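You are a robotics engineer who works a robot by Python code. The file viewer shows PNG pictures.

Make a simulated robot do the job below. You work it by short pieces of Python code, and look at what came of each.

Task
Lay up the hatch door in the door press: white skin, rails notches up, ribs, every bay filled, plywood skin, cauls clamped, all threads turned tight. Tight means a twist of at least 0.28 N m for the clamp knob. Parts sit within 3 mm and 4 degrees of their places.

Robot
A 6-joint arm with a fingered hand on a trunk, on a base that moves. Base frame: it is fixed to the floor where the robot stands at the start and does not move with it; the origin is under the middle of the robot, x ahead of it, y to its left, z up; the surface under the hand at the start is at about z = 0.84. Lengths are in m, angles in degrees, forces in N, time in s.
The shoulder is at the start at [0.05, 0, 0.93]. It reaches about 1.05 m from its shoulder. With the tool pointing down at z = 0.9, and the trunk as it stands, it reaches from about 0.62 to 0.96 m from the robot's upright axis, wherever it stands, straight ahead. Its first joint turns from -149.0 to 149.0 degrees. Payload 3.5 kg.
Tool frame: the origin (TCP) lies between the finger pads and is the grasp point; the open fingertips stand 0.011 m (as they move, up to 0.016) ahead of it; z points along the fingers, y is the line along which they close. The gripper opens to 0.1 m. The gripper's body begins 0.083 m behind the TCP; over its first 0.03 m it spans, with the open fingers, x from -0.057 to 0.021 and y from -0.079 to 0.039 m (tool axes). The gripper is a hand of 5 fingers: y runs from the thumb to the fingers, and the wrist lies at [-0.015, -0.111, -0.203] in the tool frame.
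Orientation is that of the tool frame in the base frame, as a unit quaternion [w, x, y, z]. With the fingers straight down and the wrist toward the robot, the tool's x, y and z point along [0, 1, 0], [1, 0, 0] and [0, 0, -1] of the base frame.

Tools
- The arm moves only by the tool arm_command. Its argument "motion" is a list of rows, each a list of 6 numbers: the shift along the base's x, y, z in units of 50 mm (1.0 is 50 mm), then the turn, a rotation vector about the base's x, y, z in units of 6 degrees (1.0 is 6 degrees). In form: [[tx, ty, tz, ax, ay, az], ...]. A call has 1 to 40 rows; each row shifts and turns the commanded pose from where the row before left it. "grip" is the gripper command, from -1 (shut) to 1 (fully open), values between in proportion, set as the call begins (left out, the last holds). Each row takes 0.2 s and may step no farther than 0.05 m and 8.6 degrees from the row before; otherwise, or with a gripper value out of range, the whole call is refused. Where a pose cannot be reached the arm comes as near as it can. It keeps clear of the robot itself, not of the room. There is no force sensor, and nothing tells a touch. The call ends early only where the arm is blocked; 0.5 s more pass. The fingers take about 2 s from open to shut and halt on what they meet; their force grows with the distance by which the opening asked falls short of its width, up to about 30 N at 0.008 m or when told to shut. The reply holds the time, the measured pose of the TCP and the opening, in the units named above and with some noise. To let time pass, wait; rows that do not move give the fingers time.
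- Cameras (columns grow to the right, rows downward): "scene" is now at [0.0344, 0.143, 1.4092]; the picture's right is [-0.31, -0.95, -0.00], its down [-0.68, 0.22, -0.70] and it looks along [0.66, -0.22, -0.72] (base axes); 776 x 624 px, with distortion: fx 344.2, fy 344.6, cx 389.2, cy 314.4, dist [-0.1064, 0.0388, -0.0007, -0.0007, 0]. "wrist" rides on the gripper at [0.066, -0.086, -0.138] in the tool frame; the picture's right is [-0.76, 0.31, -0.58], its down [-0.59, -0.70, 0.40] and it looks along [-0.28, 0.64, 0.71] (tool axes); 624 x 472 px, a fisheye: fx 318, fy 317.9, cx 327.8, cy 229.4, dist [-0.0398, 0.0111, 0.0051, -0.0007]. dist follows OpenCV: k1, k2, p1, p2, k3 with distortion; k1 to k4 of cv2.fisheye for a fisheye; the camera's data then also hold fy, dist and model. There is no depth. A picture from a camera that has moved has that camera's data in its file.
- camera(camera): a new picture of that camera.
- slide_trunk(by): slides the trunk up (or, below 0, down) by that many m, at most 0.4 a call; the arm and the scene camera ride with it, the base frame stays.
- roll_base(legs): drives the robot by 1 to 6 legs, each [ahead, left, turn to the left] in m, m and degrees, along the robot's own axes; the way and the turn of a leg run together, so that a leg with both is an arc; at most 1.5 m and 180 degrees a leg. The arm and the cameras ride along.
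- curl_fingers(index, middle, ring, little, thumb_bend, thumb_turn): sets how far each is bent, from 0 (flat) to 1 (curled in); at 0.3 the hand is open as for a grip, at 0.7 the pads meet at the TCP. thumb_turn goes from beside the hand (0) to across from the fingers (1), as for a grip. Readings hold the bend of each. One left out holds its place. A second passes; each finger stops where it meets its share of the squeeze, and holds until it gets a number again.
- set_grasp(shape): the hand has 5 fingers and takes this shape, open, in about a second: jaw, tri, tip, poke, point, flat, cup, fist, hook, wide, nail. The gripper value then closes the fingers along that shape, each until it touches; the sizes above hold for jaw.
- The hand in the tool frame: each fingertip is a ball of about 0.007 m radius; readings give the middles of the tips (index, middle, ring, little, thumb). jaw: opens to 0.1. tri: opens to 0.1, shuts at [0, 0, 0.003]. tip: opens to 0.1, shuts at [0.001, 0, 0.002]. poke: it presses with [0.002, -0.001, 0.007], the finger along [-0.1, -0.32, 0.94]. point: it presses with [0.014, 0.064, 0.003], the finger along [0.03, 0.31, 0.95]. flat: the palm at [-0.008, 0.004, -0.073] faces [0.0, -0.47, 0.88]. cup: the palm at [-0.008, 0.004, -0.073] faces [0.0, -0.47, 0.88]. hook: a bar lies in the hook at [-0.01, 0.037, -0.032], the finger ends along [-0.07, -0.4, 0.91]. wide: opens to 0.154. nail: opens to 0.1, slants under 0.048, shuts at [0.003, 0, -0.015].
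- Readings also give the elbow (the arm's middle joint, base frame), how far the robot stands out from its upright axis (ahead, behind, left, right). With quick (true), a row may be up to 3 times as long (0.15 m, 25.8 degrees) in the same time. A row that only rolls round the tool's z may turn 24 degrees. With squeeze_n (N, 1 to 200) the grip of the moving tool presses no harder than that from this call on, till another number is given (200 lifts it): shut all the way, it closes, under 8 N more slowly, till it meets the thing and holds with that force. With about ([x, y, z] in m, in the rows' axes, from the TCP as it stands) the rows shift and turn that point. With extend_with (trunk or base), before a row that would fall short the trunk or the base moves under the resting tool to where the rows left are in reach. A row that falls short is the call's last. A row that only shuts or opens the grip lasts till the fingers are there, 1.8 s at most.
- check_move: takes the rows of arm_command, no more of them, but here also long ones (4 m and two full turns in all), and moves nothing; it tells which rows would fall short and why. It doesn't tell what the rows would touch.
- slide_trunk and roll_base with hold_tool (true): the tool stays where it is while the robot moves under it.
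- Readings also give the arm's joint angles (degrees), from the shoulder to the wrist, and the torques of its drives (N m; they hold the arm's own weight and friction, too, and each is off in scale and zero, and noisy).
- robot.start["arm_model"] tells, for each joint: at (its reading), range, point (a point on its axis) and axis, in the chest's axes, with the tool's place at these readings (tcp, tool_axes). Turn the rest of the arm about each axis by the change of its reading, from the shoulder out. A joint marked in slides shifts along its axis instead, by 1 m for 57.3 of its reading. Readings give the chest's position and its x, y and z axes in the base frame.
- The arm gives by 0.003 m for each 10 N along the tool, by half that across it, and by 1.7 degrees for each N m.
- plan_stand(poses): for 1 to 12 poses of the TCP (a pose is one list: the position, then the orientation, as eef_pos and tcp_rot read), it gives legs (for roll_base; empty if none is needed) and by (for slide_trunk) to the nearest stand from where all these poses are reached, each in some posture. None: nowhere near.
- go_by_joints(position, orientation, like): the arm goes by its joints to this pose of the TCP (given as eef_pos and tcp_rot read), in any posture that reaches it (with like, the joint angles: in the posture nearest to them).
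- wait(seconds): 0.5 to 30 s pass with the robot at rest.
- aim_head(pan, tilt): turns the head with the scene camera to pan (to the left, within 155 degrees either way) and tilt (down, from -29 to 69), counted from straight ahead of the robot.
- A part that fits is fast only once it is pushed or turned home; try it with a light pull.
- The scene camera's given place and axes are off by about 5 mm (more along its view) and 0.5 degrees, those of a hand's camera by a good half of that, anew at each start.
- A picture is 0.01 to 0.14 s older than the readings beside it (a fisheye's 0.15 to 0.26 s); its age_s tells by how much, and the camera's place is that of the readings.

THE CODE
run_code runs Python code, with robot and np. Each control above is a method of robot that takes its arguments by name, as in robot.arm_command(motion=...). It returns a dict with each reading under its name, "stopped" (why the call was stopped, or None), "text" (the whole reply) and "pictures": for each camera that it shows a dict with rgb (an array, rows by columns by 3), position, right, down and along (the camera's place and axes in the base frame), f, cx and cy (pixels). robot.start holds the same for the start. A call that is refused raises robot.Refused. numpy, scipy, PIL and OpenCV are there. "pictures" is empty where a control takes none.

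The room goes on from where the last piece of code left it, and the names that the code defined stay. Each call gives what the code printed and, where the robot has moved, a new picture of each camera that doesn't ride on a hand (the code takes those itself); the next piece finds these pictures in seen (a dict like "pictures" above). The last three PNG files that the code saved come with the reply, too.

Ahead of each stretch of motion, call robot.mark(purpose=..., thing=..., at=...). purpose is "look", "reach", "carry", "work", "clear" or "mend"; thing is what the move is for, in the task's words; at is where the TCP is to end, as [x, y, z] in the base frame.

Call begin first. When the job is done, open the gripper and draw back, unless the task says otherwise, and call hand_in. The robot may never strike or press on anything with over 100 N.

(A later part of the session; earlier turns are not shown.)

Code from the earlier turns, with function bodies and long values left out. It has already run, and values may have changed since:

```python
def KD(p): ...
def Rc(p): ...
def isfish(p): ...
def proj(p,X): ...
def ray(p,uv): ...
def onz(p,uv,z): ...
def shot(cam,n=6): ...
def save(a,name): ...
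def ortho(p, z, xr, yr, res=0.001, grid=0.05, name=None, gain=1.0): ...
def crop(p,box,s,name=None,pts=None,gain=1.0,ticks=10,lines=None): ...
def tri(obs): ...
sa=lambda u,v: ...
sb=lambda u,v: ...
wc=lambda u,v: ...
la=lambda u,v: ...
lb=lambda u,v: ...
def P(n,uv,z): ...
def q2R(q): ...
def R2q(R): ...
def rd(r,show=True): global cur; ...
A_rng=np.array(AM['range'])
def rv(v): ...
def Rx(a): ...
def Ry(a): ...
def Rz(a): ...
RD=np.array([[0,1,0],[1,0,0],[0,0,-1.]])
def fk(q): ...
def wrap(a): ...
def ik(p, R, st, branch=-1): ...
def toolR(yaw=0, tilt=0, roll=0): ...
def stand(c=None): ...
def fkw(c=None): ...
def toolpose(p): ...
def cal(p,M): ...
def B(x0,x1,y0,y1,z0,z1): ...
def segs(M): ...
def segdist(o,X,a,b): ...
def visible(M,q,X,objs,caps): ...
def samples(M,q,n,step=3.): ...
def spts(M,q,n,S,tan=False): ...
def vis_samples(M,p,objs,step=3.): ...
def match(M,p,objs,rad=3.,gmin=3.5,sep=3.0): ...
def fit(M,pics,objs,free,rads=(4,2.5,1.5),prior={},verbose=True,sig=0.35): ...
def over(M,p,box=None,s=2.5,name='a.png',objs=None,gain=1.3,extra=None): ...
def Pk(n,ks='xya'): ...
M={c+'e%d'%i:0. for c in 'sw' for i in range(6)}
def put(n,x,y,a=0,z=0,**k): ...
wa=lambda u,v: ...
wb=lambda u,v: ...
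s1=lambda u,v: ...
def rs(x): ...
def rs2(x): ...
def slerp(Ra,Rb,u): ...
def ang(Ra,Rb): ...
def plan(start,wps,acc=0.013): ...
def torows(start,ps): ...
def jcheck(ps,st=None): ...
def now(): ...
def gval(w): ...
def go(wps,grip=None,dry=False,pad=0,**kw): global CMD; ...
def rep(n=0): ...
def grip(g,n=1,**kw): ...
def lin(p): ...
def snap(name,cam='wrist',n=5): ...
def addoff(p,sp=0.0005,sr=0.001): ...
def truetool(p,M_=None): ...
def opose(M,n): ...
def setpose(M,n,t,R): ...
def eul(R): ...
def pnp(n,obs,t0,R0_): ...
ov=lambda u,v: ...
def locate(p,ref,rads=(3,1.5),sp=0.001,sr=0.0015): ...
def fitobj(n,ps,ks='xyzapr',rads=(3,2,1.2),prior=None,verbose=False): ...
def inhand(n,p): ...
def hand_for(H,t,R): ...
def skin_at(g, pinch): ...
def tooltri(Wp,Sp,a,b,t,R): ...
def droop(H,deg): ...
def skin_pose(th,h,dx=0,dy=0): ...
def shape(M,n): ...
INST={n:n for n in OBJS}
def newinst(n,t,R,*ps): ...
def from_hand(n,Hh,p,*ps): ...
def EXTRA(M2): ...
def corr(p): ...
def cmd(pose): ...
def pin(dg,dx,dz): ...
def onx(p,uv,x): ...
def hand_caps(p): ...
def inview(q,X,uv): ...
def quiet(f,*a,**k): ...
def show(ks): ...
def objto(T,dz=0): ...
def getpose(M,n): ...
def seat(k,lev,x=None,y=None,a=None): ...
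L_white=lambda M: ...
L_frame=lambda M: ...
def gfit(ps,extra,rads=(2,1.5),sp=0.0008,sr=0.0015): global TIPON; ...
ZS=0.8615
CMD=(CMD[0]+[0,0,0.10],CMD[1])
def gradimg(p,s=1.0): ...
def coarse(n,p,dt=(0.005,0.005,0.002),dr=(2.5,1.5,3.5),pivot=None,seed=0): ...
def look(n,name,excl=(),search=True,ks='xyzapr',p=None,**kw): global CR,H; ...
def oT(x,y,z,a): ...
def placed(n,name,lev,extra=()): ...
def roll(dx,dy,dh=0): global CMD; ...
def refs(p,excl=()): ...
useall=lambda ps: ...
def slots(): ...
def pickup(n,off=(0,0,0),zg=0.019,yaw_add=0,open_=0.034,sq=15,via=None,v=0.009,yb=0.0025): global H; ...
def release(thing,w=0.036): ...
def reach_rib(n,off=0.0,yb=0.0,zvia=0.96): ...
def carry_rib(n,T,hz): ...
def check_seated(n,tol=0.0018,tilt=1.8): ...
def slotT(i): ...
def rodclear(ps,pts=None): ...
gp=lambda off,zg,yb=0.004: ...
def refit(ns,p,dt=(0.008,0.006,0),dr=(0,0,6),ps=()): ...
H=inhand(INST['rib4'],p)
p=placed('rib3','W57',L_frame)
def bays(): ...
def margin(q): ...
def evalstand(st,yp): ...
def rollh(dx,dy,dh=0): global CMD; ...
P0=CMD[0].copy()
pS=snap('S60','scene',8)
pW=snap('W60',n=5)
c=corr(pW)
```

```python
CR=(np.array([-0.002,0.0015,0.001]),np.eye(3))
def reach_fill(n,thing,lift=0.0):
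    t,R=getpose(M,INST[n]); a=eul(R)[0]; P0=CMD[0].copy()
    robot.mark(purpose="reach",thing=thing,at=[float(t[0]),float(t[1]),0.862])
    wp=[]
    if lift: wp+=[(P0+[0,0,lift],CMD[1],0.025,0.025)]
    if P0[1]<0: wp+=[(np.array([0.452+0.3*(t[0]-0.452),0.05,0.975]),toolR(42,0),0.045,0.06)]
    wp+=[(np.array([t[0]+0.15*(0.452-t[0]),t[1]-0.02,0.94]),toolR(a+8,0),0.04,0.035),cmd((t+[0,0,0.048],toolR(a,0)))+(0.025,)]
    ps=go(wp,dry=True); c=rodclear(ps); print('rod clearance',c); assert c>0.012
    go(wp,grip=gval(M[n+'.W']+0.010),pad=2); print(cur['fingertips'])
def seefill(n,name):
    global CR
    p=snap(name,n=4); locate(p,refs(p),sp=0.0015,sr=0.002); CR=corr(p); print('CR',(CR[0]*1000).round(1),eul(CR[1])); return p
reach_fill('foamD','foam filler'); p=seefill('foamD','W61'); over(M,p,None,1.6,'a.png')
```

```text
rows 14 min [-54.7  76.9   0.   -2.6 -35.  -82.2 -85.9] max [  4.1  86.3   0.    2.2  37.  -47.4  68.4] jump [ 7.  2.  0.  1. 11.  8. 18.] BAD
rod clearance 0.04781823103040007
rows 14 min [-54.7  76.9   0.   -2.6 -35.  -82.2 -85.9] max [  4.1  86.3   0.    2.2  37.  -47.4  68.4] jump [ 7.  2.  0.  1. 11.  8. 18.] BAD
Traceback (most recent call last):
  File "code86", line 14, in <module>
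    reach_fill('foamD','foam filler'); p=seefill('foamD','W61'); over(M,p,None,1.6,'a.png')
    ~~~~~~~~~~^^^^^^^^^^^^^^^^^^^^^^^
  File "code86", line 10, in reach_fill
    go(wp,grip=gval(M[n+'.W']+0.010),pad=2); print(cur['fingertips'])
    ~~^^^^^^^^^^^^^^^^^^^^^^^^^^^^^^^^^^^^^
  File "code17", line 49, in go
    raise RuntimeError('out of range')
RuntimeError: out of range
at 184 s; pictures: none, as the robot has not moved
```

```python
def pmargin(wp,start=None):
    ps=plan(start or CMD,wp); Q,bad,jump=jcheck(ps); return min(margin(q) for q in Q),rodclear(ps),len(ps)
def reach_fill(n,thing,lift=0.0):
    t,R=getpose(M,INST[n]); a=eul(R)[0]; P0=CMD[0].copy()
    robot.mark(purpose="reach",thing=thing,at=[float(t[0]),float(t[1]),0.862])
    best=None
    for xm,am in [(0.452+0.3*(t[0]-0.452),45),(0.452,55),(0.46,62),(0.47,68),(0.48,72),(0.5,72)]:
        wp=[]
        if lift: wp+=[(P0+[0,0,lift],CMD[1],0.025,0.025)]
        if P0[1]<-0.05: wp+=[(np.array([xm,0.05,0.972]),toolR(am,0),0.045,0.06)]
        elif P0[1]<0.08: wp+=[(np.array([xm,0.11,0.965]),toolR(am-8,0),0.045,0.05)]
        wp+=[(np.array([t[0]+0.2*(0.452-t[0]),t[1]-0.01,0.935]),toolR(a+14,0),0.04,0.035),cmd((t+[0,0,0.048],toolR(a,0)))+(0.025,)]
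        m=pmargin(wp); print(xm,am,m)
        if m[0]>2 and m[1]>0.012: break
    else: raise RuntimeError('no way')
    go(wp,grip=gval(M[n+'.W']+0.010),pad=2); print(cur['fingertips'])
reach_fill('foamD','foam filler'); p=seefill('foamD','W61'); over(M,p,None,1.6,'a.png')
```

```text
0.42357699419678796 45 (np.float64(-9.80445825977059), np.float64(0.047671416142759375), 14)
0.452 55 (np.float64(-3.96201870976655), np.float64(0.053813911751510374), 15)
0.46 62 (np.float64(-2.727942112310768), np.float64(0.05065659563492001), 16)
0.47 68 (np.float64(-1.5453627063475954), np.float64(0.04752523621664134), 16)
0.48 72 (np.float64(-0.7328243052337504), np.float64(0.04480775332446331), 17)
0.5 72 (np.float64(0.40651321004559005), np.float64(0.033880219122640165), 17)
Traceback (most recent call last):
  File "code87", line 17, in <module>
    reach_fill('foamD','foam filler'); p=seefill('foamD','W61'); over(M,p,None,1.6,'a.png')
    ~~~~~~~~~~^^^^^^^^^^^^^^^^^^^^^^^
  File "code87", line 15, in reach_fill
    else: raise RuntimeError('no way')
          ^^^^^^^^^^^^^^^^^^^^^^^^^^^^
RuntimeError: no way
at 184 s; pictures: none, as the robot has not moved
```

```python
st=stand()
for x,y in [(0.357,0.214),(0.38,0.2),(0.40,0.16),(0.43,0.1),(0.45,0.05),(0.45,-0.05)]:
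    print(x,y,[ (a,[round(float(ik([x,y,z],toolR(a,0),st,-1)[3]*17.45)) for z in (0.89,0.94,0.975)]) for a in (0,15,30,45,60,75,90)])
```

```text
0.357 0.214 [(0, [37, 29, 25]), (15, [20, 11, 7]), (30, [10, 1, -3]), (45, [9, 0, -3]), (60, [18, 8, 5]), (75, [34, 25, 22]), (90, [57, 48, 45])]
0.38 0.2 [(0, [40, 31, 28]), (15, [24, 15, 11]), (30, [15, 6, 3]), (45, [16, 7, 4]), (60, [26, 17, 14]), (75, [43, 35, 31]), (90, [67, 59, 55])]
0.4 0.16 [(0, [23, 14, 11]), (15, [9, 0, -4]), (30, [3, -6, -10]), (45, [7, -3, -6]), (60, [19, 10, 6]), (75, [38, 29, 26]), (90, [63, 55, 51])]
0.43 0.1 [(0, [5, -4, -8]), (15, [-6, -15, -19]), (30, [-7, -17, -21]), (45, [0, -10, -13]), (60, [15, 6, 3]), (75, [37, 29, 25]), (90, [64, 55, 52])]
0.45 0.05 [(0, [-8, -17, -21]), (15, [-15, -25, -29]), (30, [-14, -24, -27]), (45, [-3, -13, -16]), (60, [15, 6, 2]), (75, [39, 30, 27]), (90, [66, 58, 55])]
0.45 -0.05 [(0, [-51, -62, -66]), (15, [-53, -64, -68]), (30, [-45, -56, -60]), (45, [-30, -40, -44]), (60, [-7, -17, -21]), (75, [19, 10, 7]), (90, [48, 39, 36])]
at 184 s; pictures: none, as the robot has not moved
```

```python
def reach_fill(n,thing,lift=0.0):
    t,R=getpose(M,INST[n]); a=eul(R)[0]; P0=CMD[0].copy()
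    robot.mark(purpose="reach",thing=thing,at=[float(t[0]),float(t[1]),0.862])
    for am,dx,a2 in [(55,0.0,20),(65,0.0,28),(72,0.015,35),(78,0.025,38),(80,0.035,38)]:
        wp=[]
        if lift: wp+=[(P0+[0,0,lift],CMD[1],0.025,0.025)]
        if P0[1]<0.0: wp+=[(np.array([0.452,0.07,0.942]),toolR(am,0),0.045,0.05)]
        wp+=[(np.array([t[0]+0.2*(0.452-t[0])+dx,t[1]-0.01,0.925]),toolR(a+a2,0),0.04,0.035),cmd((t+[0,0,0.048],toolR(a,0)))+(0.025,)]
        m=pmargin(wp); print(am,dx,m)
        if m[0]>1.5 and m[1]>0.012: break
    else: raise RuntimeError('no way')
    go(wp,grip=gval(M[n+'.W']+0.010),pad=2); print(cur['fingertips'])
reach_fill('foamD','foam filler'); p=seefill('foamD','W61'); over(M,p,None,1.6,'a.png')
```

```text
55 0.0 (np.float64(-1.5546129636100796), np.float64(0.05046458886968859), 16)
65 0.0 (np.float64(-0.700577324994763), np.float64(0.055273919020617304), 18)
72 0.015 (np.float64(1.9835882515973513), np.float64(0.055625913116667355), 19)
t 189.5 rows 21 tcp [0.3581 0.2146 0.8873] err mm [ 2.8 -0.7 -1.7] deg [0.22 0.17 0.07] eef-cam [-0.1 -2.5  1.1] w 0.0676 
   q [-54.2, 77.1, 0.0, 2.1, -34.5, -58.4, 67.8] tq [-1.0, 11.41, -0.78, -10.05, -0.78, 0.68, -0.1] bend [0.43, 0.44, 0.94, 0.96, 0.43, 1.0]
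[[0.0091, 0.0398, 0.0037], [-0.0081, 0.0406, 0.0042], [-0.0242, -0.017, -0.0411], [-0.0335, -0.0159, -0.0483], [-0.0004, -0.041, 0.0035]]
W61 off mm [-0.7  1.1  0.7 -2.4  2.8 -3.5]
CR [-1.5  0.2  1.1] [ 0.13 -0.33 -0.09]
at 189 s; pictures: scene, a.png
```

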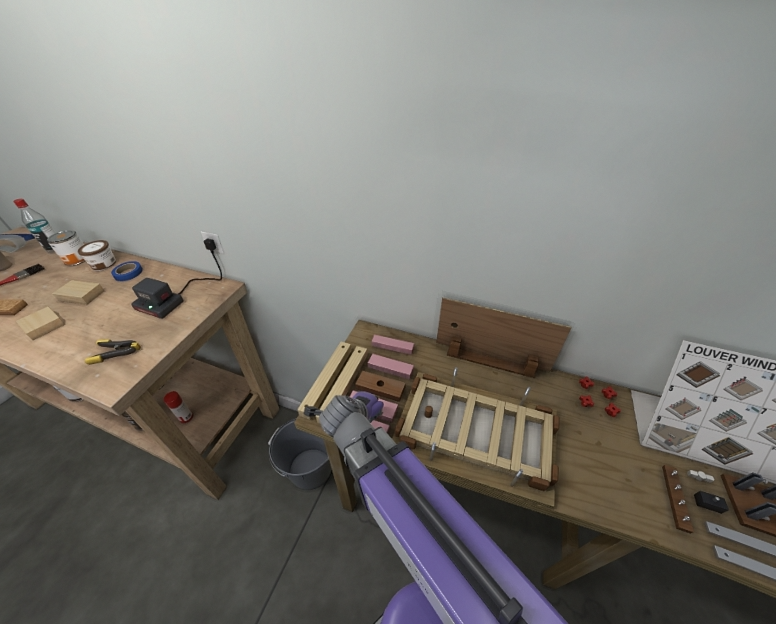

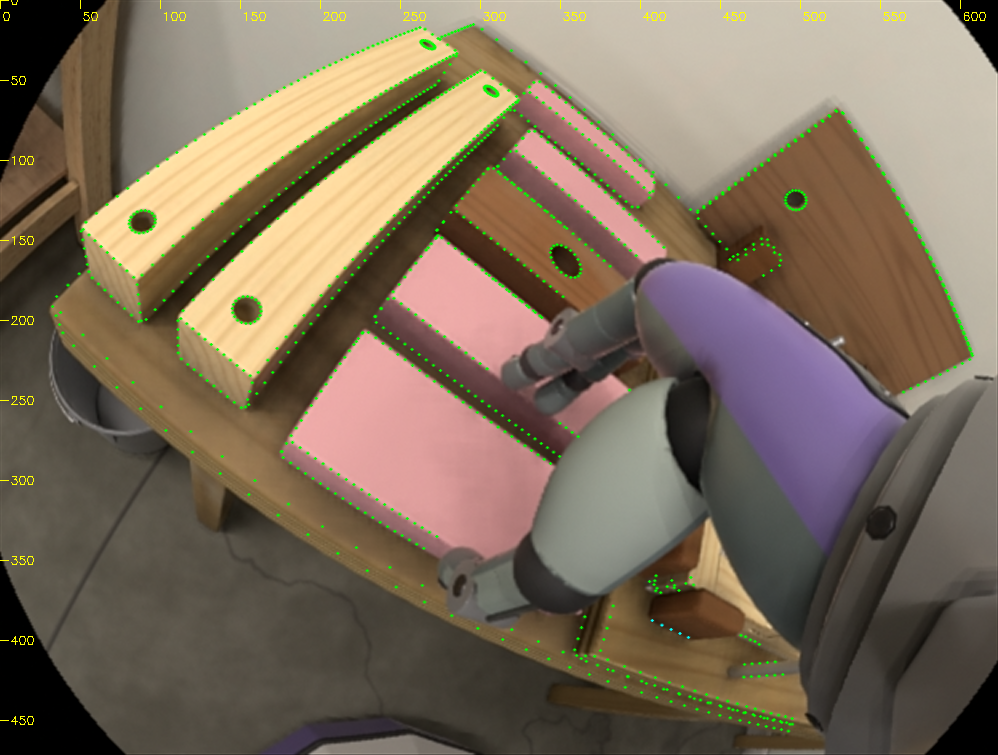

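```python
def take(n,yb=-0.0015,zg=0.0205,sq=8):
    global H
    t,R=getpose(M,INST[n]); Rt=toolR(eul(R)[0],0); g=t+[0,0,zg]+Rt@[0,yb,0]
    go([cmd((g,Rt))+(0.01,)])
    grip(-1,squeeze_n=sq)
    H=(Rt.T@(t-g),Rt.T@R); tp=np.array(cur['fingertips']); H[0][1]=(tp[:2,1].mean()+tp[4,1])/2
def bayT(i):
    b=bays()[i]; return (b[0]+[0.0003,0,0],Rz(90))
def carry_fill(n,T,hz,thing):
    t=CMD[0]+CMD[1]@H[0]; P0=CMD[0].copy(); y=T[0][1]
    robot.mark(purpose="carry",thing=thing,at=[float(x) for x in objto(T,0.014)[0]])
    for am,dx,a2 in [(62,0.0,22),(70,0.0,28),(75,0.015,35),(80,0.025,38),(82,0.035,38)]:
        wp=[(P0+[0,0,0.05],CMD[1],0.025,0.02),oT(t[0]+0.2*(0.452-t[0])+dx,t[1]-0.012,0.912,a2)+(0.04,0.035)]
        if y<0.03: wp+=[oT(0.452,0.075,0.92,am)+(0.04,0.04),oT(T[0][0],y+0.02,0.91,88)+(0.04,0.025)]
        else: wp+=[oT(0.452,0.09,0.92,am+8)+(0.04,0.03)]
        wp+=[objto(T,hz)+(0.02,)]
        m=pmargin(wp); print(am,dx,m)
        if m[0]>1.5 and m[1]>0.02: break
    else: raise RuntimeError('no way')
    go(wp,pad=2)
FRAME=lambda: [INST[x] for x in ('railB','railF','rib0','rib1','rib2','rib3','rib4','rib5')]
take('foamD'); p=snap('W62',n=3); save(p['rgb'],'w.png')
T=bayT(2); carry_fill('foamD',T,0.031,'foam filler')
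p=look('foamD','W63',dr=(4,4,4)); over(M,p,None,1.6,'a.png',FRAME()+[INST['foamD']])
```

```text
t 190.4 rows 3 tcp [0.355  0.2124 0.8614] err mm [ 0.8 -1.5 -0.1] deg [-0.23  0.35 -0.12] eef-cam [0.9 0.6 0.6] w 0.0676 
   q [-54.4, 74.2, 0.0, 2.5, -36.0, -56.5, 69.9] tq [-0.72, 11.39, -0.34, -11.77, -0.74, 0.64, -0.09] bend [0.43, 0.44, 0.94, 0.96, 0.43, 1.0]
t 191.6 rows 1 tcp [0.355  0.2123 0.8617] err mm [ 0.8 -1.6  0.1] deg [-0.21  0.39 -0.13] eef-cam [0.9 0.7 0.5] w 0.0573 
   q [-54.4, 74.3, 0.0, 2.5, -35.9, -56.5, 69.8] tq [-0.73, 10.89, -0.6, -10.83, -0.73, 0.66, -0.05] bend [0.5, 0.49, 0.94, 0.96, 0.45, 1.0]
   tips [[0.0086, 0.0327, 0.0039], [-0.0087, 0.0331, 0.004], [-0.0242, -0.017, -0.0411], [-0.0335, -0.0159, -0.0483], [-0.0001, -0.0392, 0.0037]]
62 0.0 (np.float64(-1.5144318266654193), np.float64(0.05824161372735562), 16)
70 0.0 (np.float64(-1.089176659968526), np.float64(0.060060281205712676), 17)
75 0.015 (np.float64(1.5170331498423741), np.float64(0.06131750956218271), 18)
t 195.8 rows 20 tcp [ 0.4521 -0.0863  0.9137] err mm [ 1.5 -1.9 -0.4] deg [-0.18  0.35 -0.11] eef-cam [ 1.7 -0.4 -0.4] w 0.0511 
   q [-1.8, 80.1, 0.0, 2.5, 37.3, -80.9, -94.6] tq [-0.3, 10.73, -0.82, -7.65, 0.59, 0.17, -0.1] bend [0.5, 0.5, 1.0, 1.0, 0.49, 1.0]
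W63 off mm [ 0.5  0.1 -1.4  3.4 -1.2 -2.7]
coarse [0.9 0.5 0.5] [1.7 0.5 0.4] -2.51 -3.8
foamD@0 [ 0.4521 -0.0883  0.8929] eul [89.92  0.62  0.85] sd [0.1  0.26 0.33 0.17 0.33 0.31]
H [ 0.001  -0.0024  0.0198] [0.06 0.55 0.9 ] CR [-2.4  1.6  1.4] [ 0.26 -0.28 -0.02]
at 196 s; pictures: scene, w.png, a.png
```

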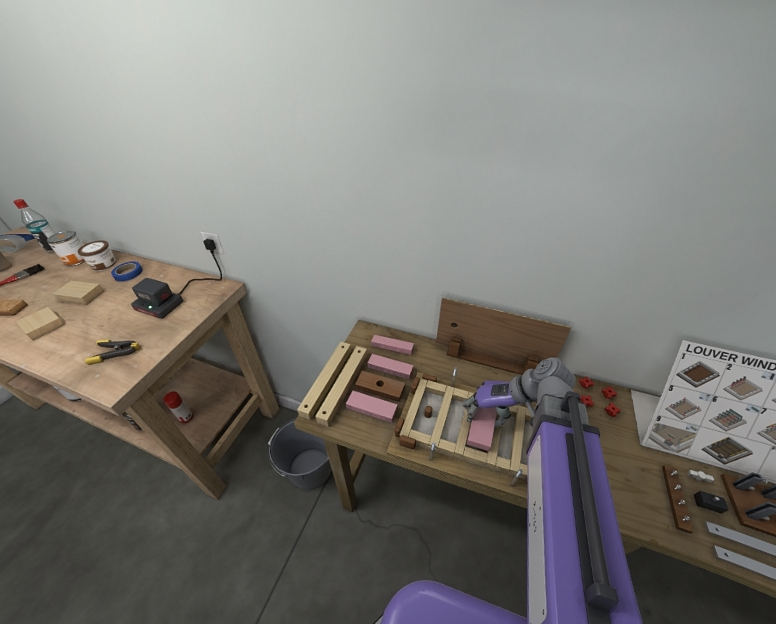

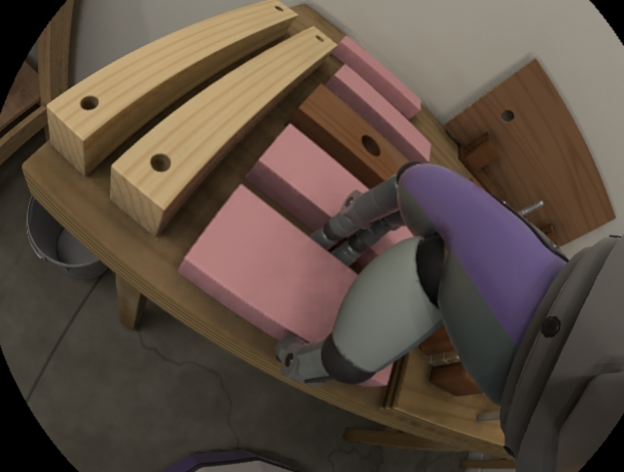

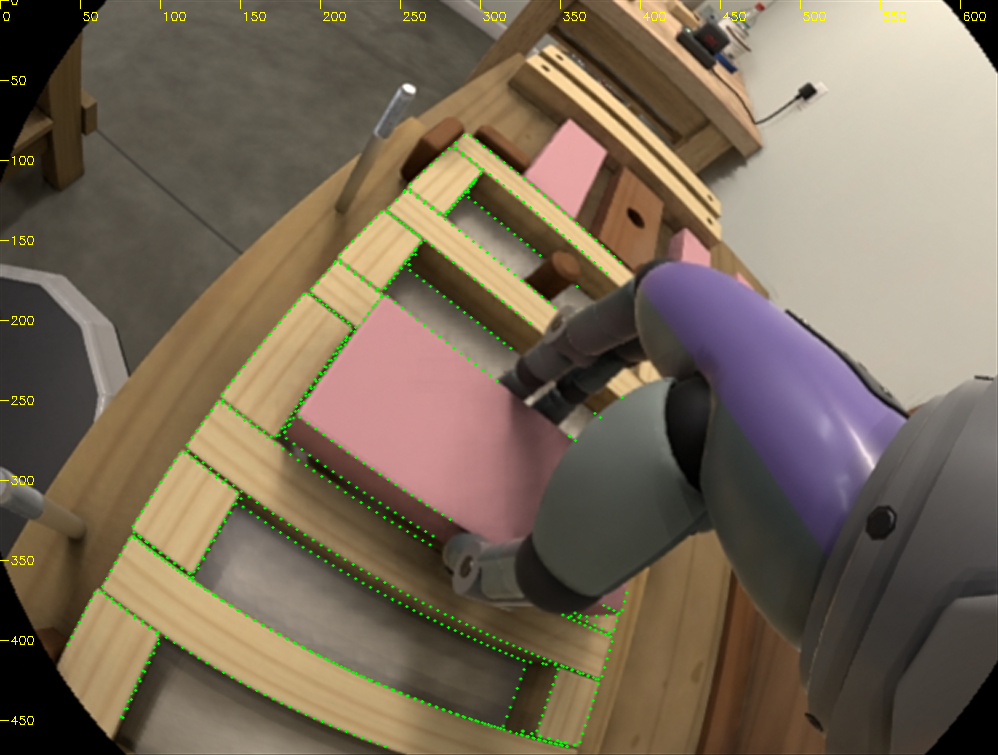

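```python
def lowdz():
    tp=np.array(cur['fingertips']); return 0.0234-(H[0][2]-tp[[0,1,4],2].max()-0.007)+0.0007
print(lowdz())
go([objto(T,.0265)+(0.004,0.001),objto(T,.022)+(0.004,0.001),objto(T,lowdz())+(0.005,)],pad=2)
p=look('foamD','W64',dr=(3,3,3)); over(M,p,None,1.6,'a.png',FRAME()+[INST['foamD']])
```

```text
0.01539200855199865
t 197.1 rows 6 tcp [ 0.4532 -0.0858  0.8986] err mm [ 2.9 -1.8  0.5] deg [-0.5   0.33 -0.35] eef-cam [ 0.4 -0.3  0.1] w 0.0512 
   q [-1.7, 78.3, 0.0, 2.4, 37.8, -78.9, -96.3] tq [-1.0, 11.01, -0.79, -9.29, 0.72, 0.06, -0.18] bend [0.5, 0.5, 1.0, 1.0, 0.49, 1.0]
W64 off mm [-1.  -0.4 -1.5  0.5 -0.4 -0.6]
coarse [ 0.3  1.2 -0.7] [-1.4 -0.6 -0.7] -3.91 -4.06
foamD@1 [ 0.4504 -0.0888  0.8778] eul [90.11  0.84 -0.07] sd [0.2  0.43 0.42 0.22 0.51 0.47]
H [ 0.0023 -0.0027  0.0194] [0.29 0.9  0.8 ] CR [-2.   2.3  0.9] [ 0.38 -0.3   0.47]
at 197 s; pictures: scene, a.png
```

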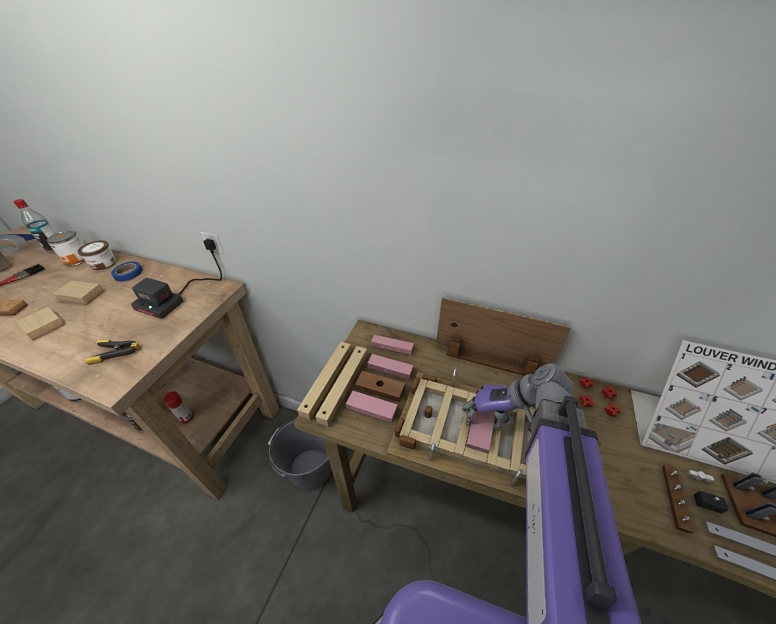

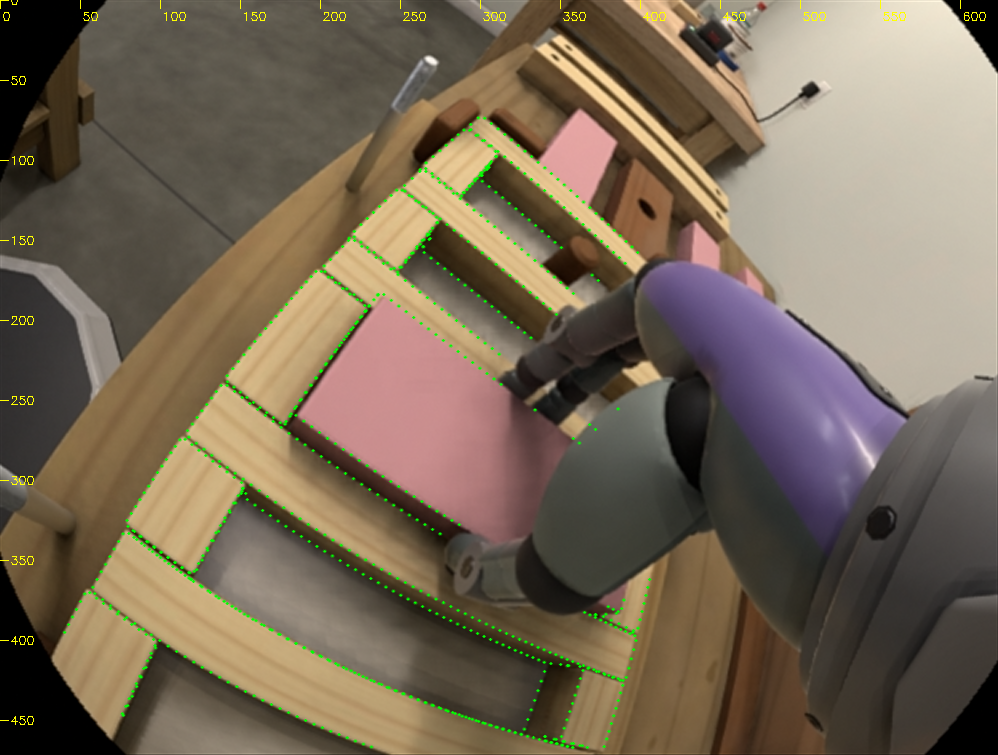

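```python
def check_fill(n,name):
    p=snap(name,n=4); t,R=getpose(M,INST[n]); k=newinst(n,np.r_[t[:2],ZS],Rz(90),p)
    locate(p,refs(p,(n,)),sp=0.0008); fitobj(k,[p],'xyzapr',rads=(3,2,1.2))
    over(M,p,None,1.6,'a.png',[k]); seat(k,L_frame); return p
release('foam filler',0.064)
p=check_fill('foamD','W65')
```

```text
t 198.7 rows 1 tcp [ 0.4532 -0.0858  0.8987] err mm [ 2.9 -1.8  0.6] deg [-0.49  0.32 -0.34] eef-cam [ 0.4 -0.3  0.1] w 0.0643 
   q [-1.7, 78.3, 0.0, 2.4, 37.8, -78.9, -96.3] tq [-1.22, 11.34, -0.82, -8.25, 0.74, 0.02, -0.13] bend [0.44, 0.44, 0.94, 0.97, 0.44, 0.99]
   tips [[0.0093, 0.0392, 0.0047], [-0.0085, 0.0394, 0.0036], [-0.0239, -0.0169, -0.0419], [-0.0332, -0.0163, -0.0507], [-0.0003, -0.0402, 0.0035]]
W65 off mm [-1.1 -0.4 -1.4  0.3 -0.7 -0.4]
foamD@2 [ 0.4498 -0.0868  0.861 ] eul [90.18  0.29  0.45] sd [0.27 5.85 7.86 0.26 0.59 5.22]
at 199 s; pictures: scene, a.png
```

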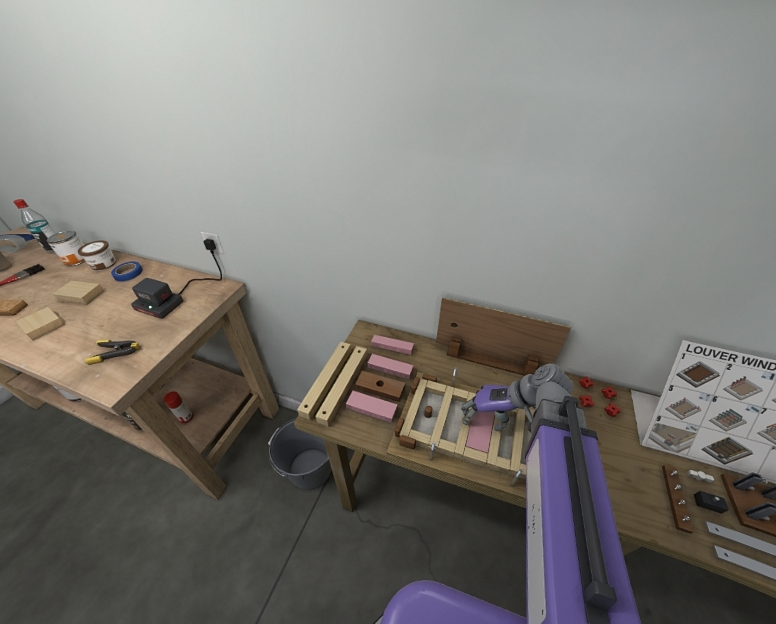

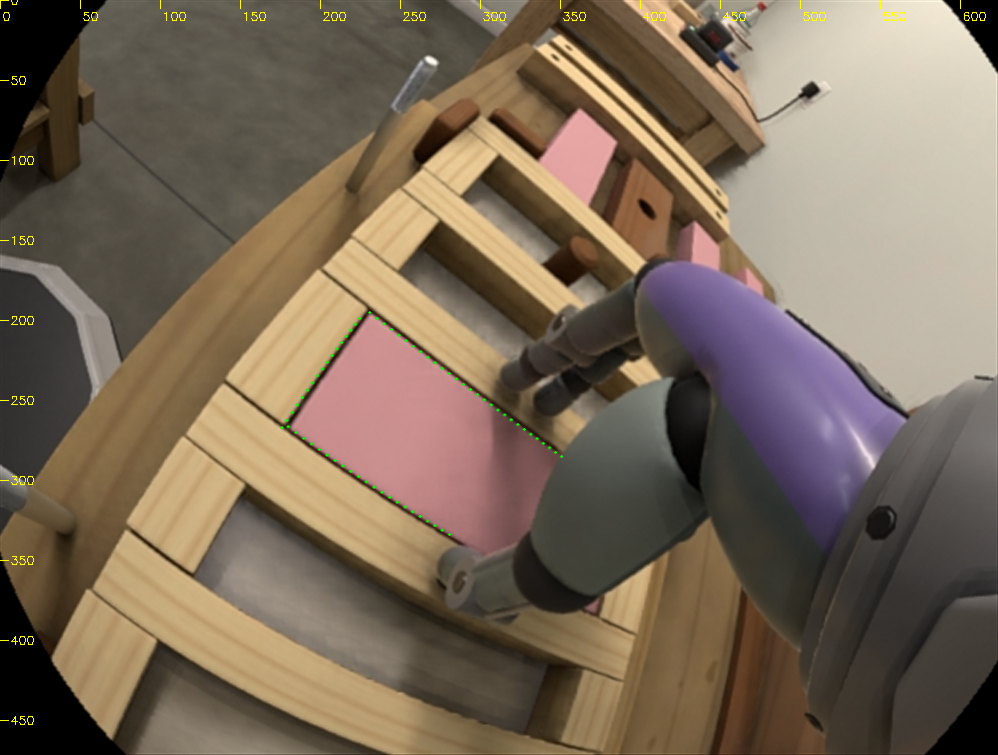

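```python
def take(n,yb=-0.0015,zg=0.0205,sq=10):
    global H
    t,R=getpose(M,INST[n]); Rt=toolR(eul(R)[0],0); g=t+[0,0,zg]+Rt@[0,yb,0]
    go([cmd((g,Rt))+(0.01,)])
    grip(-1,squeeze_n=sq)
    if cur['gripper_width']>M[n+'.W']-0.001: grip(-1,n=2)
    H=(Rt.T@(t-g),Rt.T@R); H[0][1]=-0.0025
def fetch(n,i,thing,sq=10,hz=0.031,yb=-0.0015):
    global T,CR
    CR=(np.array([-0.0015,0.0008,0.001]),np.eye(3))
    reach_fill(n,thing,lift=0.03); p=seefill(n,'W%s_a'%n)
    fitobj(INST[n],[p],'xya',rads=(3,2,1.2)); over(M,p,None,1.3,'b.png')
    take(n,sq=sq,yb=yb)
    CR=(np.array([-0.0022,0.002,0.0012]),Rz(0.3)@Ry(-0.3)@Rx(0.2))
    T=bayT(i); carry_fill(n,T,hz,thing)
    p=look(n,'W%s_b'%n,dr=(4,4,4)); over(M,p,None,1.6,'a.png',FRAME()+[INST[n]]); print('bay',T[0])
fetch('foamC',4,'foam filler')
```

```text
55 0.0 (np.float64(1.3833675654970972), np.float64(0.054309297593363254), 16)
65 0.0 (np.float64(4.318640163046953), np.float64(0.05986701573342447), 17)
t 202.6 rows 19 tcp [0.4297 0.2129 0.8879] err mm [ 0.7 -1.8 -1.1] deg [0.18 0.47 0.03] eef-cam [ 2.   0.2 -0.5] w 0.0574 
   q [-47.9, 78.2, 0.0, 4.7, -32.0, -56.1, 60.9] tq [-1.18, 12.17, -0.47, -7.76, -0.64, 0.75, -0.19] bend [0.47, 0.47, 0.94, 0.96, 0.47, 1.0]
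[[0.0094, 0.0363, 0.0039], [-0.0088, 0.0357, 0.0036], [-0.0248, -0.0176, -0.0415], [-0.0331, -0.0161, -0.0493], [-0.0009, -0.0372, 0.0034]]
WfoamC_a off mm [ 1.3  1.4  0.9 -3.5  1.7 -1. ]
CR [-1.7  0.9  0.1] [ 0.03 -0.57  0.02]
foamC [0.4305 0.2138 0.84  ] eul [0.16 0.   0.  ] sd [0.08 0.08 0.12]
t 203.7 rows 3 tcp [0.4296 0.2133 0.8593] err mm [ 2.2 -1.4 -1.3] deg [ 0.38  0.53 -0.02] eef-cam [-0.3 -2.4  1.4] w 0.0574 
   q [-48.2, 75.3, 0.0, 4.9, -33.7, -53.4, 63.4] tq [-1.02, 11.84, -0.74, -11.03, -0.79, 0.78, -0.19] bend [0.47, 0.47, 0.94, 0.96, 0.47, 1.0]
t 204.9 rows 1 tcp [0.4295 0.2133 0.8594] err mm [ 2.2 -1.4 -1.2] deg [ 0.36  0.55 -0.02] eef-cam [-0.3 -2.4  1.4] w 0.0456 
   q [-48.2, 75.3, 0.0, 4.9, -33.6, -53.4, 63.3] tq [-1.36, 11.75, -0.82, -10.73, -0.8, 0.8, -0.1] bend [0.54, 0.52, 0.94, 0.96, 0.49, 1.0]
   tips [[0.0094, 0.0256, 0.0041], [-0.0088, 0.0294, 0.0037], [-0.0248, -0.0176, -0.0415], [-0.0331, -0.0161, -0.0493], [-0.0006, -0.0355, 0.0028]]
62 0.0 (np.float64(1.666815965931619), np.float64(0.05381842803201198), 20)
t 209.5 rows 22 tcp [ 0.4516 -0.2169  0.9135] err mm [ 1.8 -2.1 -0.7] deg [-0.02 -0.04 -0.13] eef-cam [1.3 0.1 0.1] w 0.0403 
   q [12.7, 80.2, 0.0, 3.1, 36.1, -89.5, -106.4] tq [-0.48, 11.72, -1.12, -7.29, 0.67, -0.31, -0.08] bend [0.55, 0.55, 1.0, 1.0, 0.52, 1.0]
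WfoamC_b off mm [-0.2  0.9 -1.4  0.4 -3.2 -1.2]
coarse [-2.1  0.3  2. ] [3.9 1.  1.6] -3.34 -3.93
foamC@0 [ 0.451  -0.2218  0.8961] eul [91.88  1.59  1.99] sd [0.17 0.39 0.38 0.26 0.46 0.47]
H [ 0.0011 -0.0058  0.0162] [1.78 1.77 2.52] CR [-2.2  1.2  1.9] [ 0.19  0.23 -0.  ]
bay [ 0.4519 -0.2193  0.8615]
at 210 s; pictures: scene, b.png, a.png
```

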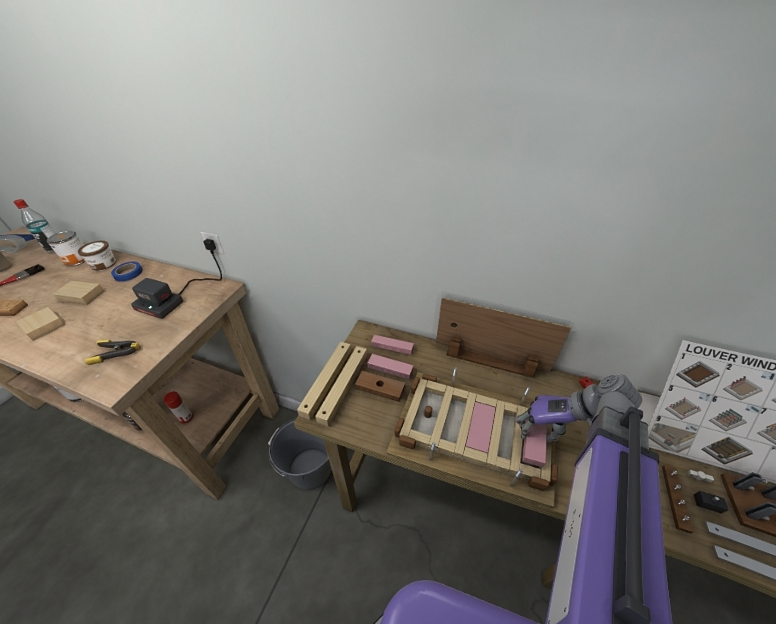

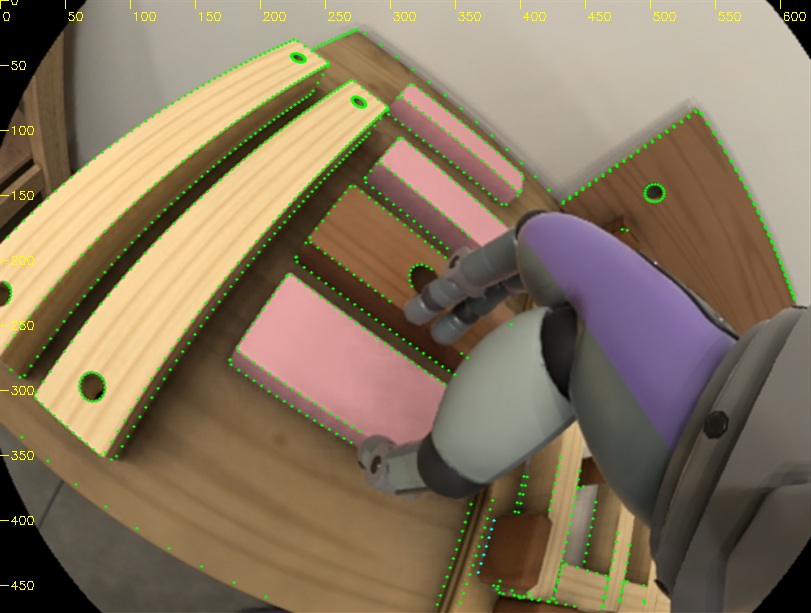

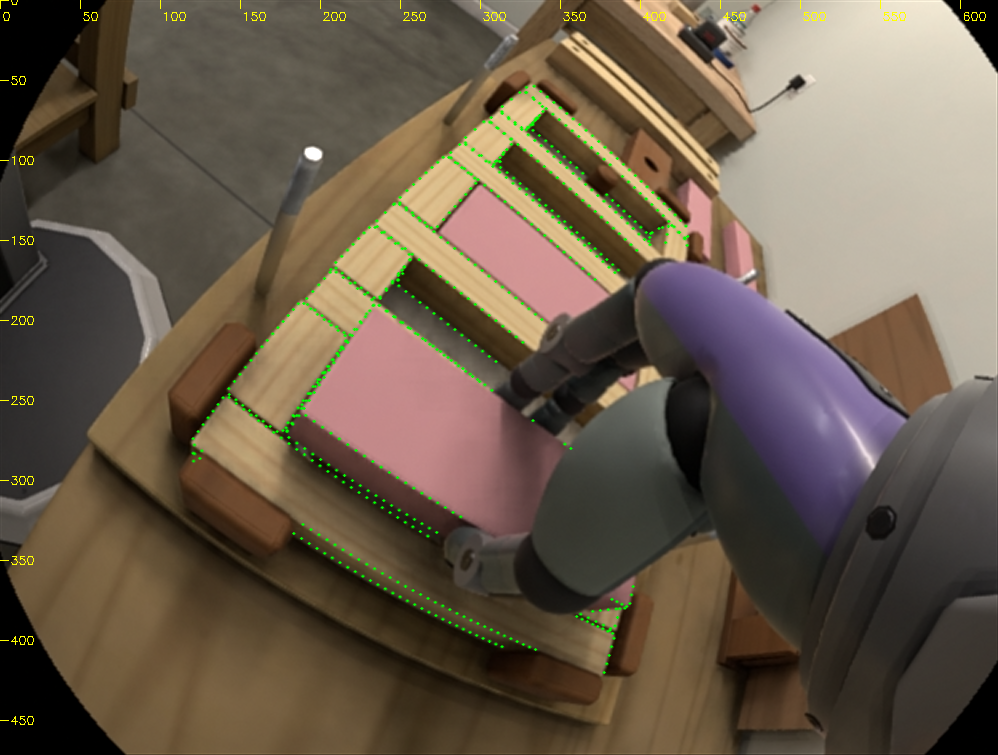

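```python
print(cur['fingertips'],cur['gripper_width'])
p=snap('W66',n=6); pS=snap('S66','scene',8); k=INST['foamC']
locate(p,refs(p,('foamC',)),sp=0.0008); locate(pS,refs(pS,('foamC',)),sp=0.003,sr=0.003)
fitobj(k,[p,pS],'xyzapr',rads=(3,2,1.2)); Hh=inhand(k,p); print(Hh[0],eul(RD@Hh[1]))
over(M,p,(160,170,420,420),3.8,'a.png',[k]); over(M,pS,(490,400,580,490),9,'b.png',[k]+FRAME())
```

```text
[[0.009, 0.0256, 0.0039], [-0.009, 0.026, 0.0044], [-0.0227, -0.0196, -0.054], [-0.0322, -0.0174, -0.0628], [0.0001, -0.0331, 0.0022]] 0.0403
W66 off mm [-0.2  1.  -1.5  0.5 -3.4 -1.2]
S66 off mm [ 3.1 -2.8  1.2  2.   2.2  1.9]
foamC@0 [ 0.4516 -0.2203  0.8947] eul [91.04 -0.03  0.37] sd [0.12 0.24 0.25 0.18 0.29 0.34]
[ 0.0005 -0.0044  0.0175] [0.93 0.17 0.91]
at 210 s; pictures: a.png, b.png
```

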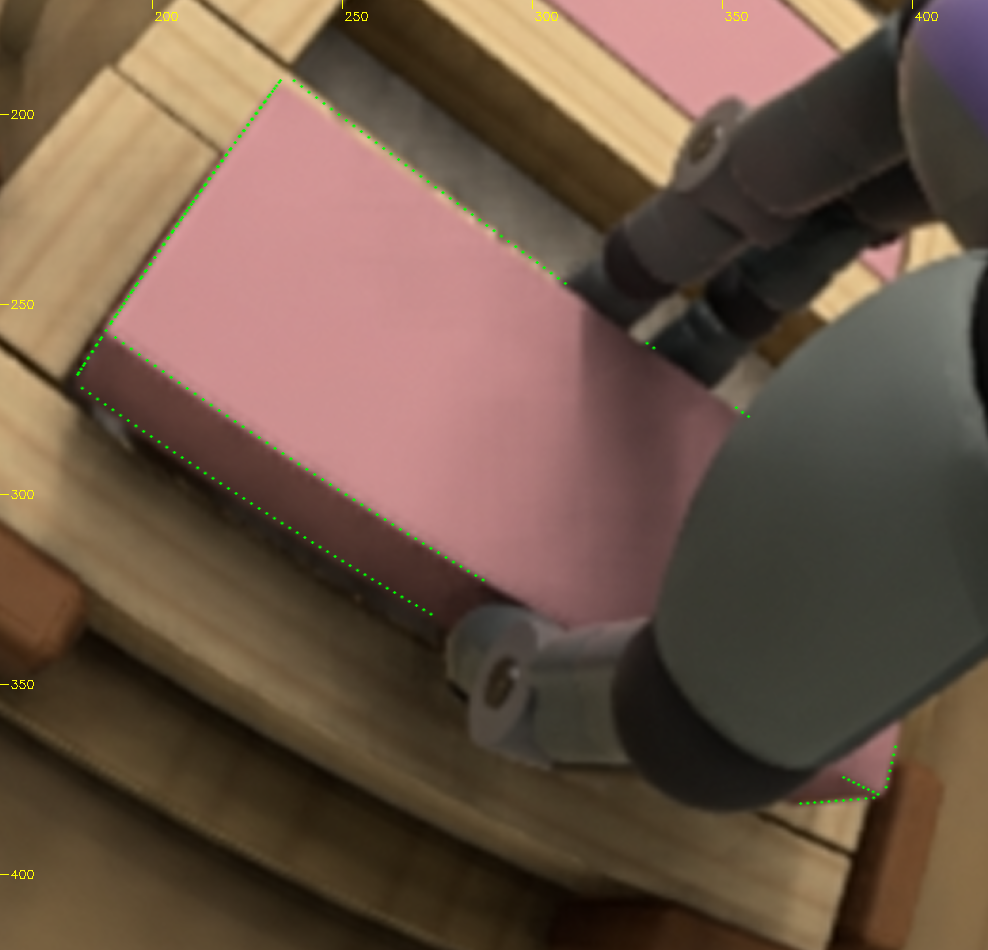

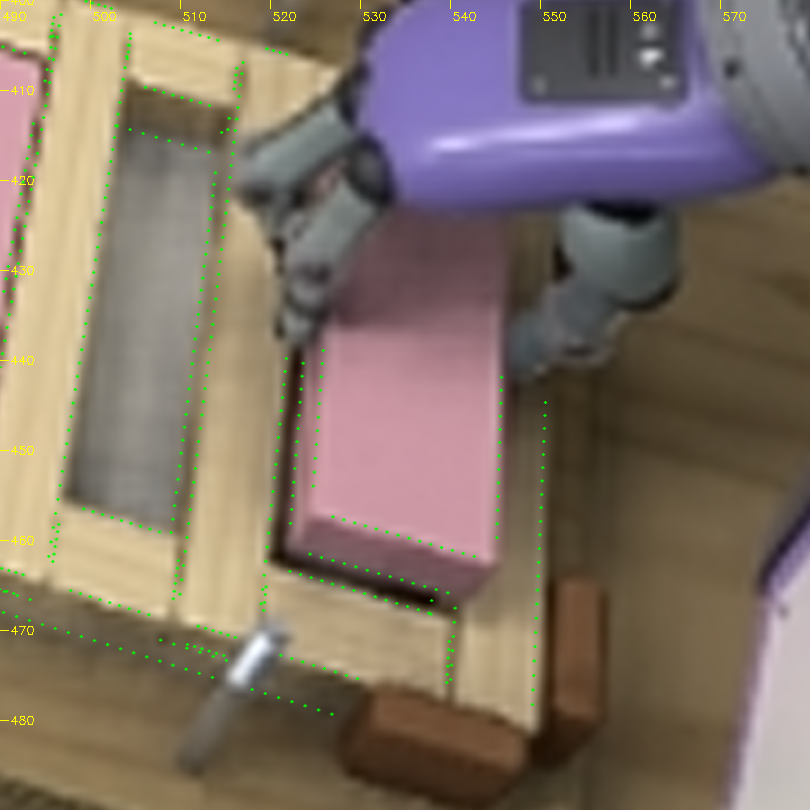

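```python
t,R=truetool(p); Hh=(np.array([0.0005,-0.0037,0.019]),Hh[1]); setpose(M,k,t+R@Hh[0],R@Hh[1])
fitobj(k,[p,pS],'xyzapr',rads=(1.3,1.0)); H=inhand(k,p); CR=corr(p); print(H[0],eul(RD@H[1]))
over(M,p,(160,170,420,420),3.8,'b.png',[k])
assert abs(H[0][1]+0.0037)<0.001
def lower_fill(n):
    dz=lowdz(); print('dz',dz)
    go([objto(T,.0265)+(0.004,0.001),objto(T,.022)+(0.004,0.001),objto(T,dz)+(0.005,)],pad=2)
    p=snap('W%s_c'%n,n=4); k=from_hand(n,H,p); locate(p,refs(p,(n,)),sp=0.0008); t,R=truetool(p); setpose(M,k,t+R@H[0],R@H[1]); print('expected',getpose(M,k)[0],eul(getpose(M,k)[1]))
    over(M,p,None,1.6,'a.png',[k]); return p
p=lower_fill('foamC')
```

```text
foamC@0 [ 0.4517 -0.2202  0.8946] eul [90.95 -0.15  0.32] sd [0.16 0.28 0.27 0.19 0.34 0.38]
[ 0.0004 -0.0044  0.0176] [0.85 0.06 0.86]
dz 0.01786652027730864
t 210.8 rows 6 tcp [ 0.4526 -0.2168  0.899 ] err mm [ 2.6 -2.9  0. ] deg [-0.14  0.3   0.1 ] eef-cam [1.2 1.3 0.3] w 0.0399 
   q [12.5, 78.7, 0.0, 3.2, 36.0, -87.7, -106.6] tq [-0.57, 11.38, -0.88, -8.6, 0.73, -0.22, -0.12] bend [0.55, 0.55, 1.0, 1.0, 0.52, 1.0]
WfoamC_c off mm [-0.5  1.9 -1.5 -1.1 -2.8 -0.6]
expected [ 0.4523 -0.2195  0.88  ] [90.26  0.22  0.38]
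at 211 s; pictures: scene, b.png, a.png
```

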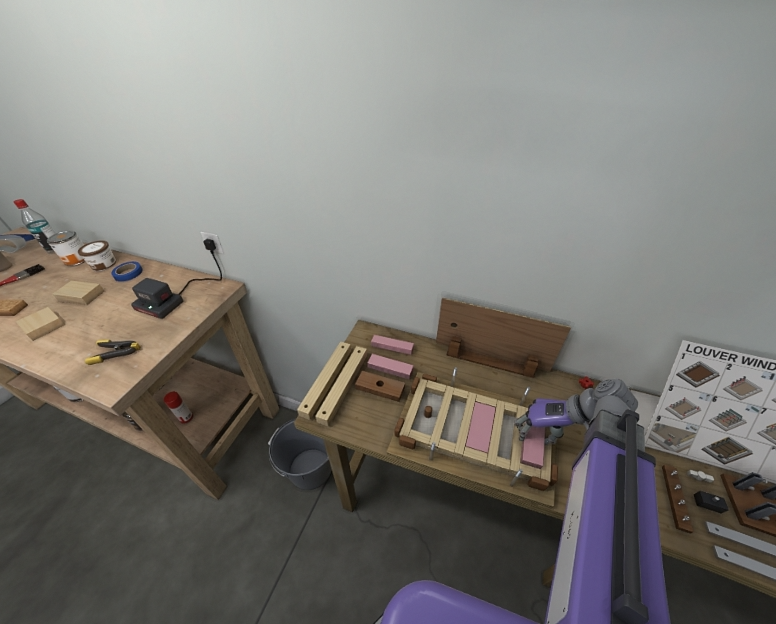

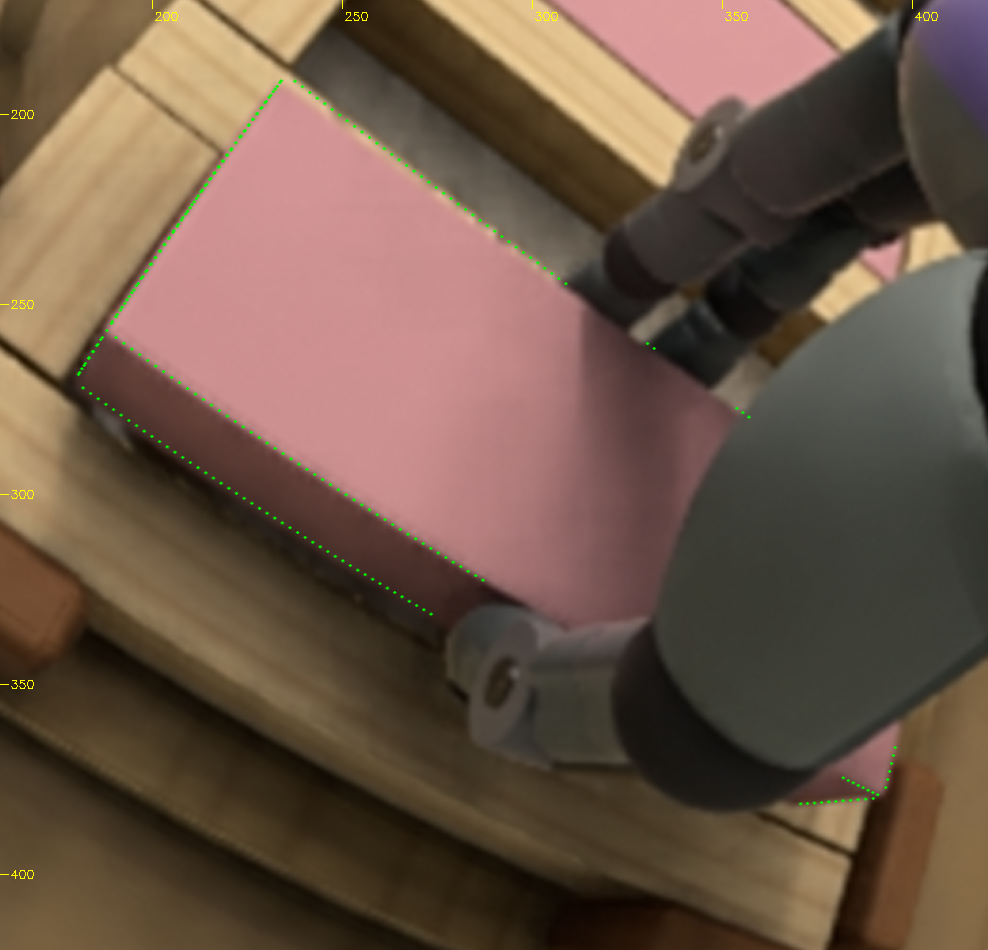

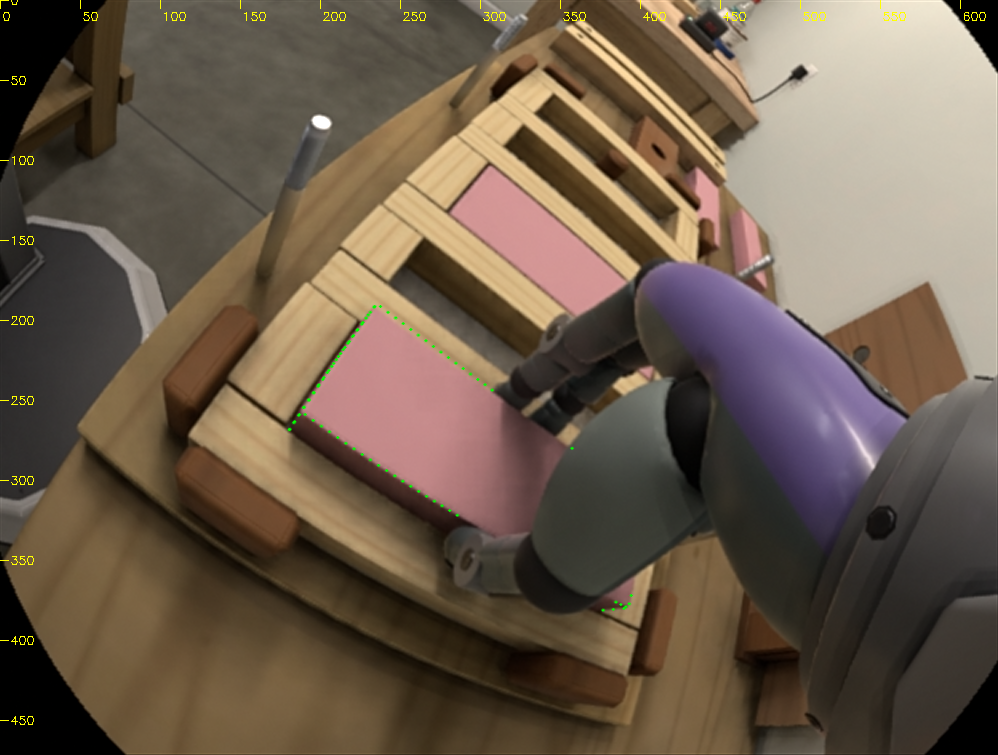

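```python
release('foam filler',0.063)
p=check_fill('foamC','W67')
```

```text
t 212.6 rows 1 tcp [ 0.4526 -0.2167  0.8992] err mm [ 2.6 -2.8  0.2] deg [-0.15  0.3   0.1 ] eef-cam [1.2 1.2 0.3] w 0.0654 
   q [12.5, 78.7, 0.0, 3.2, 36.0, -87.8, -106.6] tq [-1.19, 10.37, -0.71, -8.37, 0.68, -0.06, -0.1] bend [0.44, 0.45, 0.94, 0.97, 0.44, 0.99]
   tips [[0.0075, 0.0383, 0.0044], [-0.0094, 0.0386, 0.004], [-0.0241, -0.0158, -0.0412], [-0.0336, -0.0156, -0.0498], [-0.0003, -0.0411, 0.003]]
W67 off mm [-0.7  1.6 -1.8 -0.7 -3.4 -0.7]
foamC@2 [ 0.4519 -0.2217  0.8662] eul [90.15 -0.73  0.51] sd [0.14 5.41 7.15 0.19 0.34 5.36]
at 213 s; pictures: scene, a.png
```

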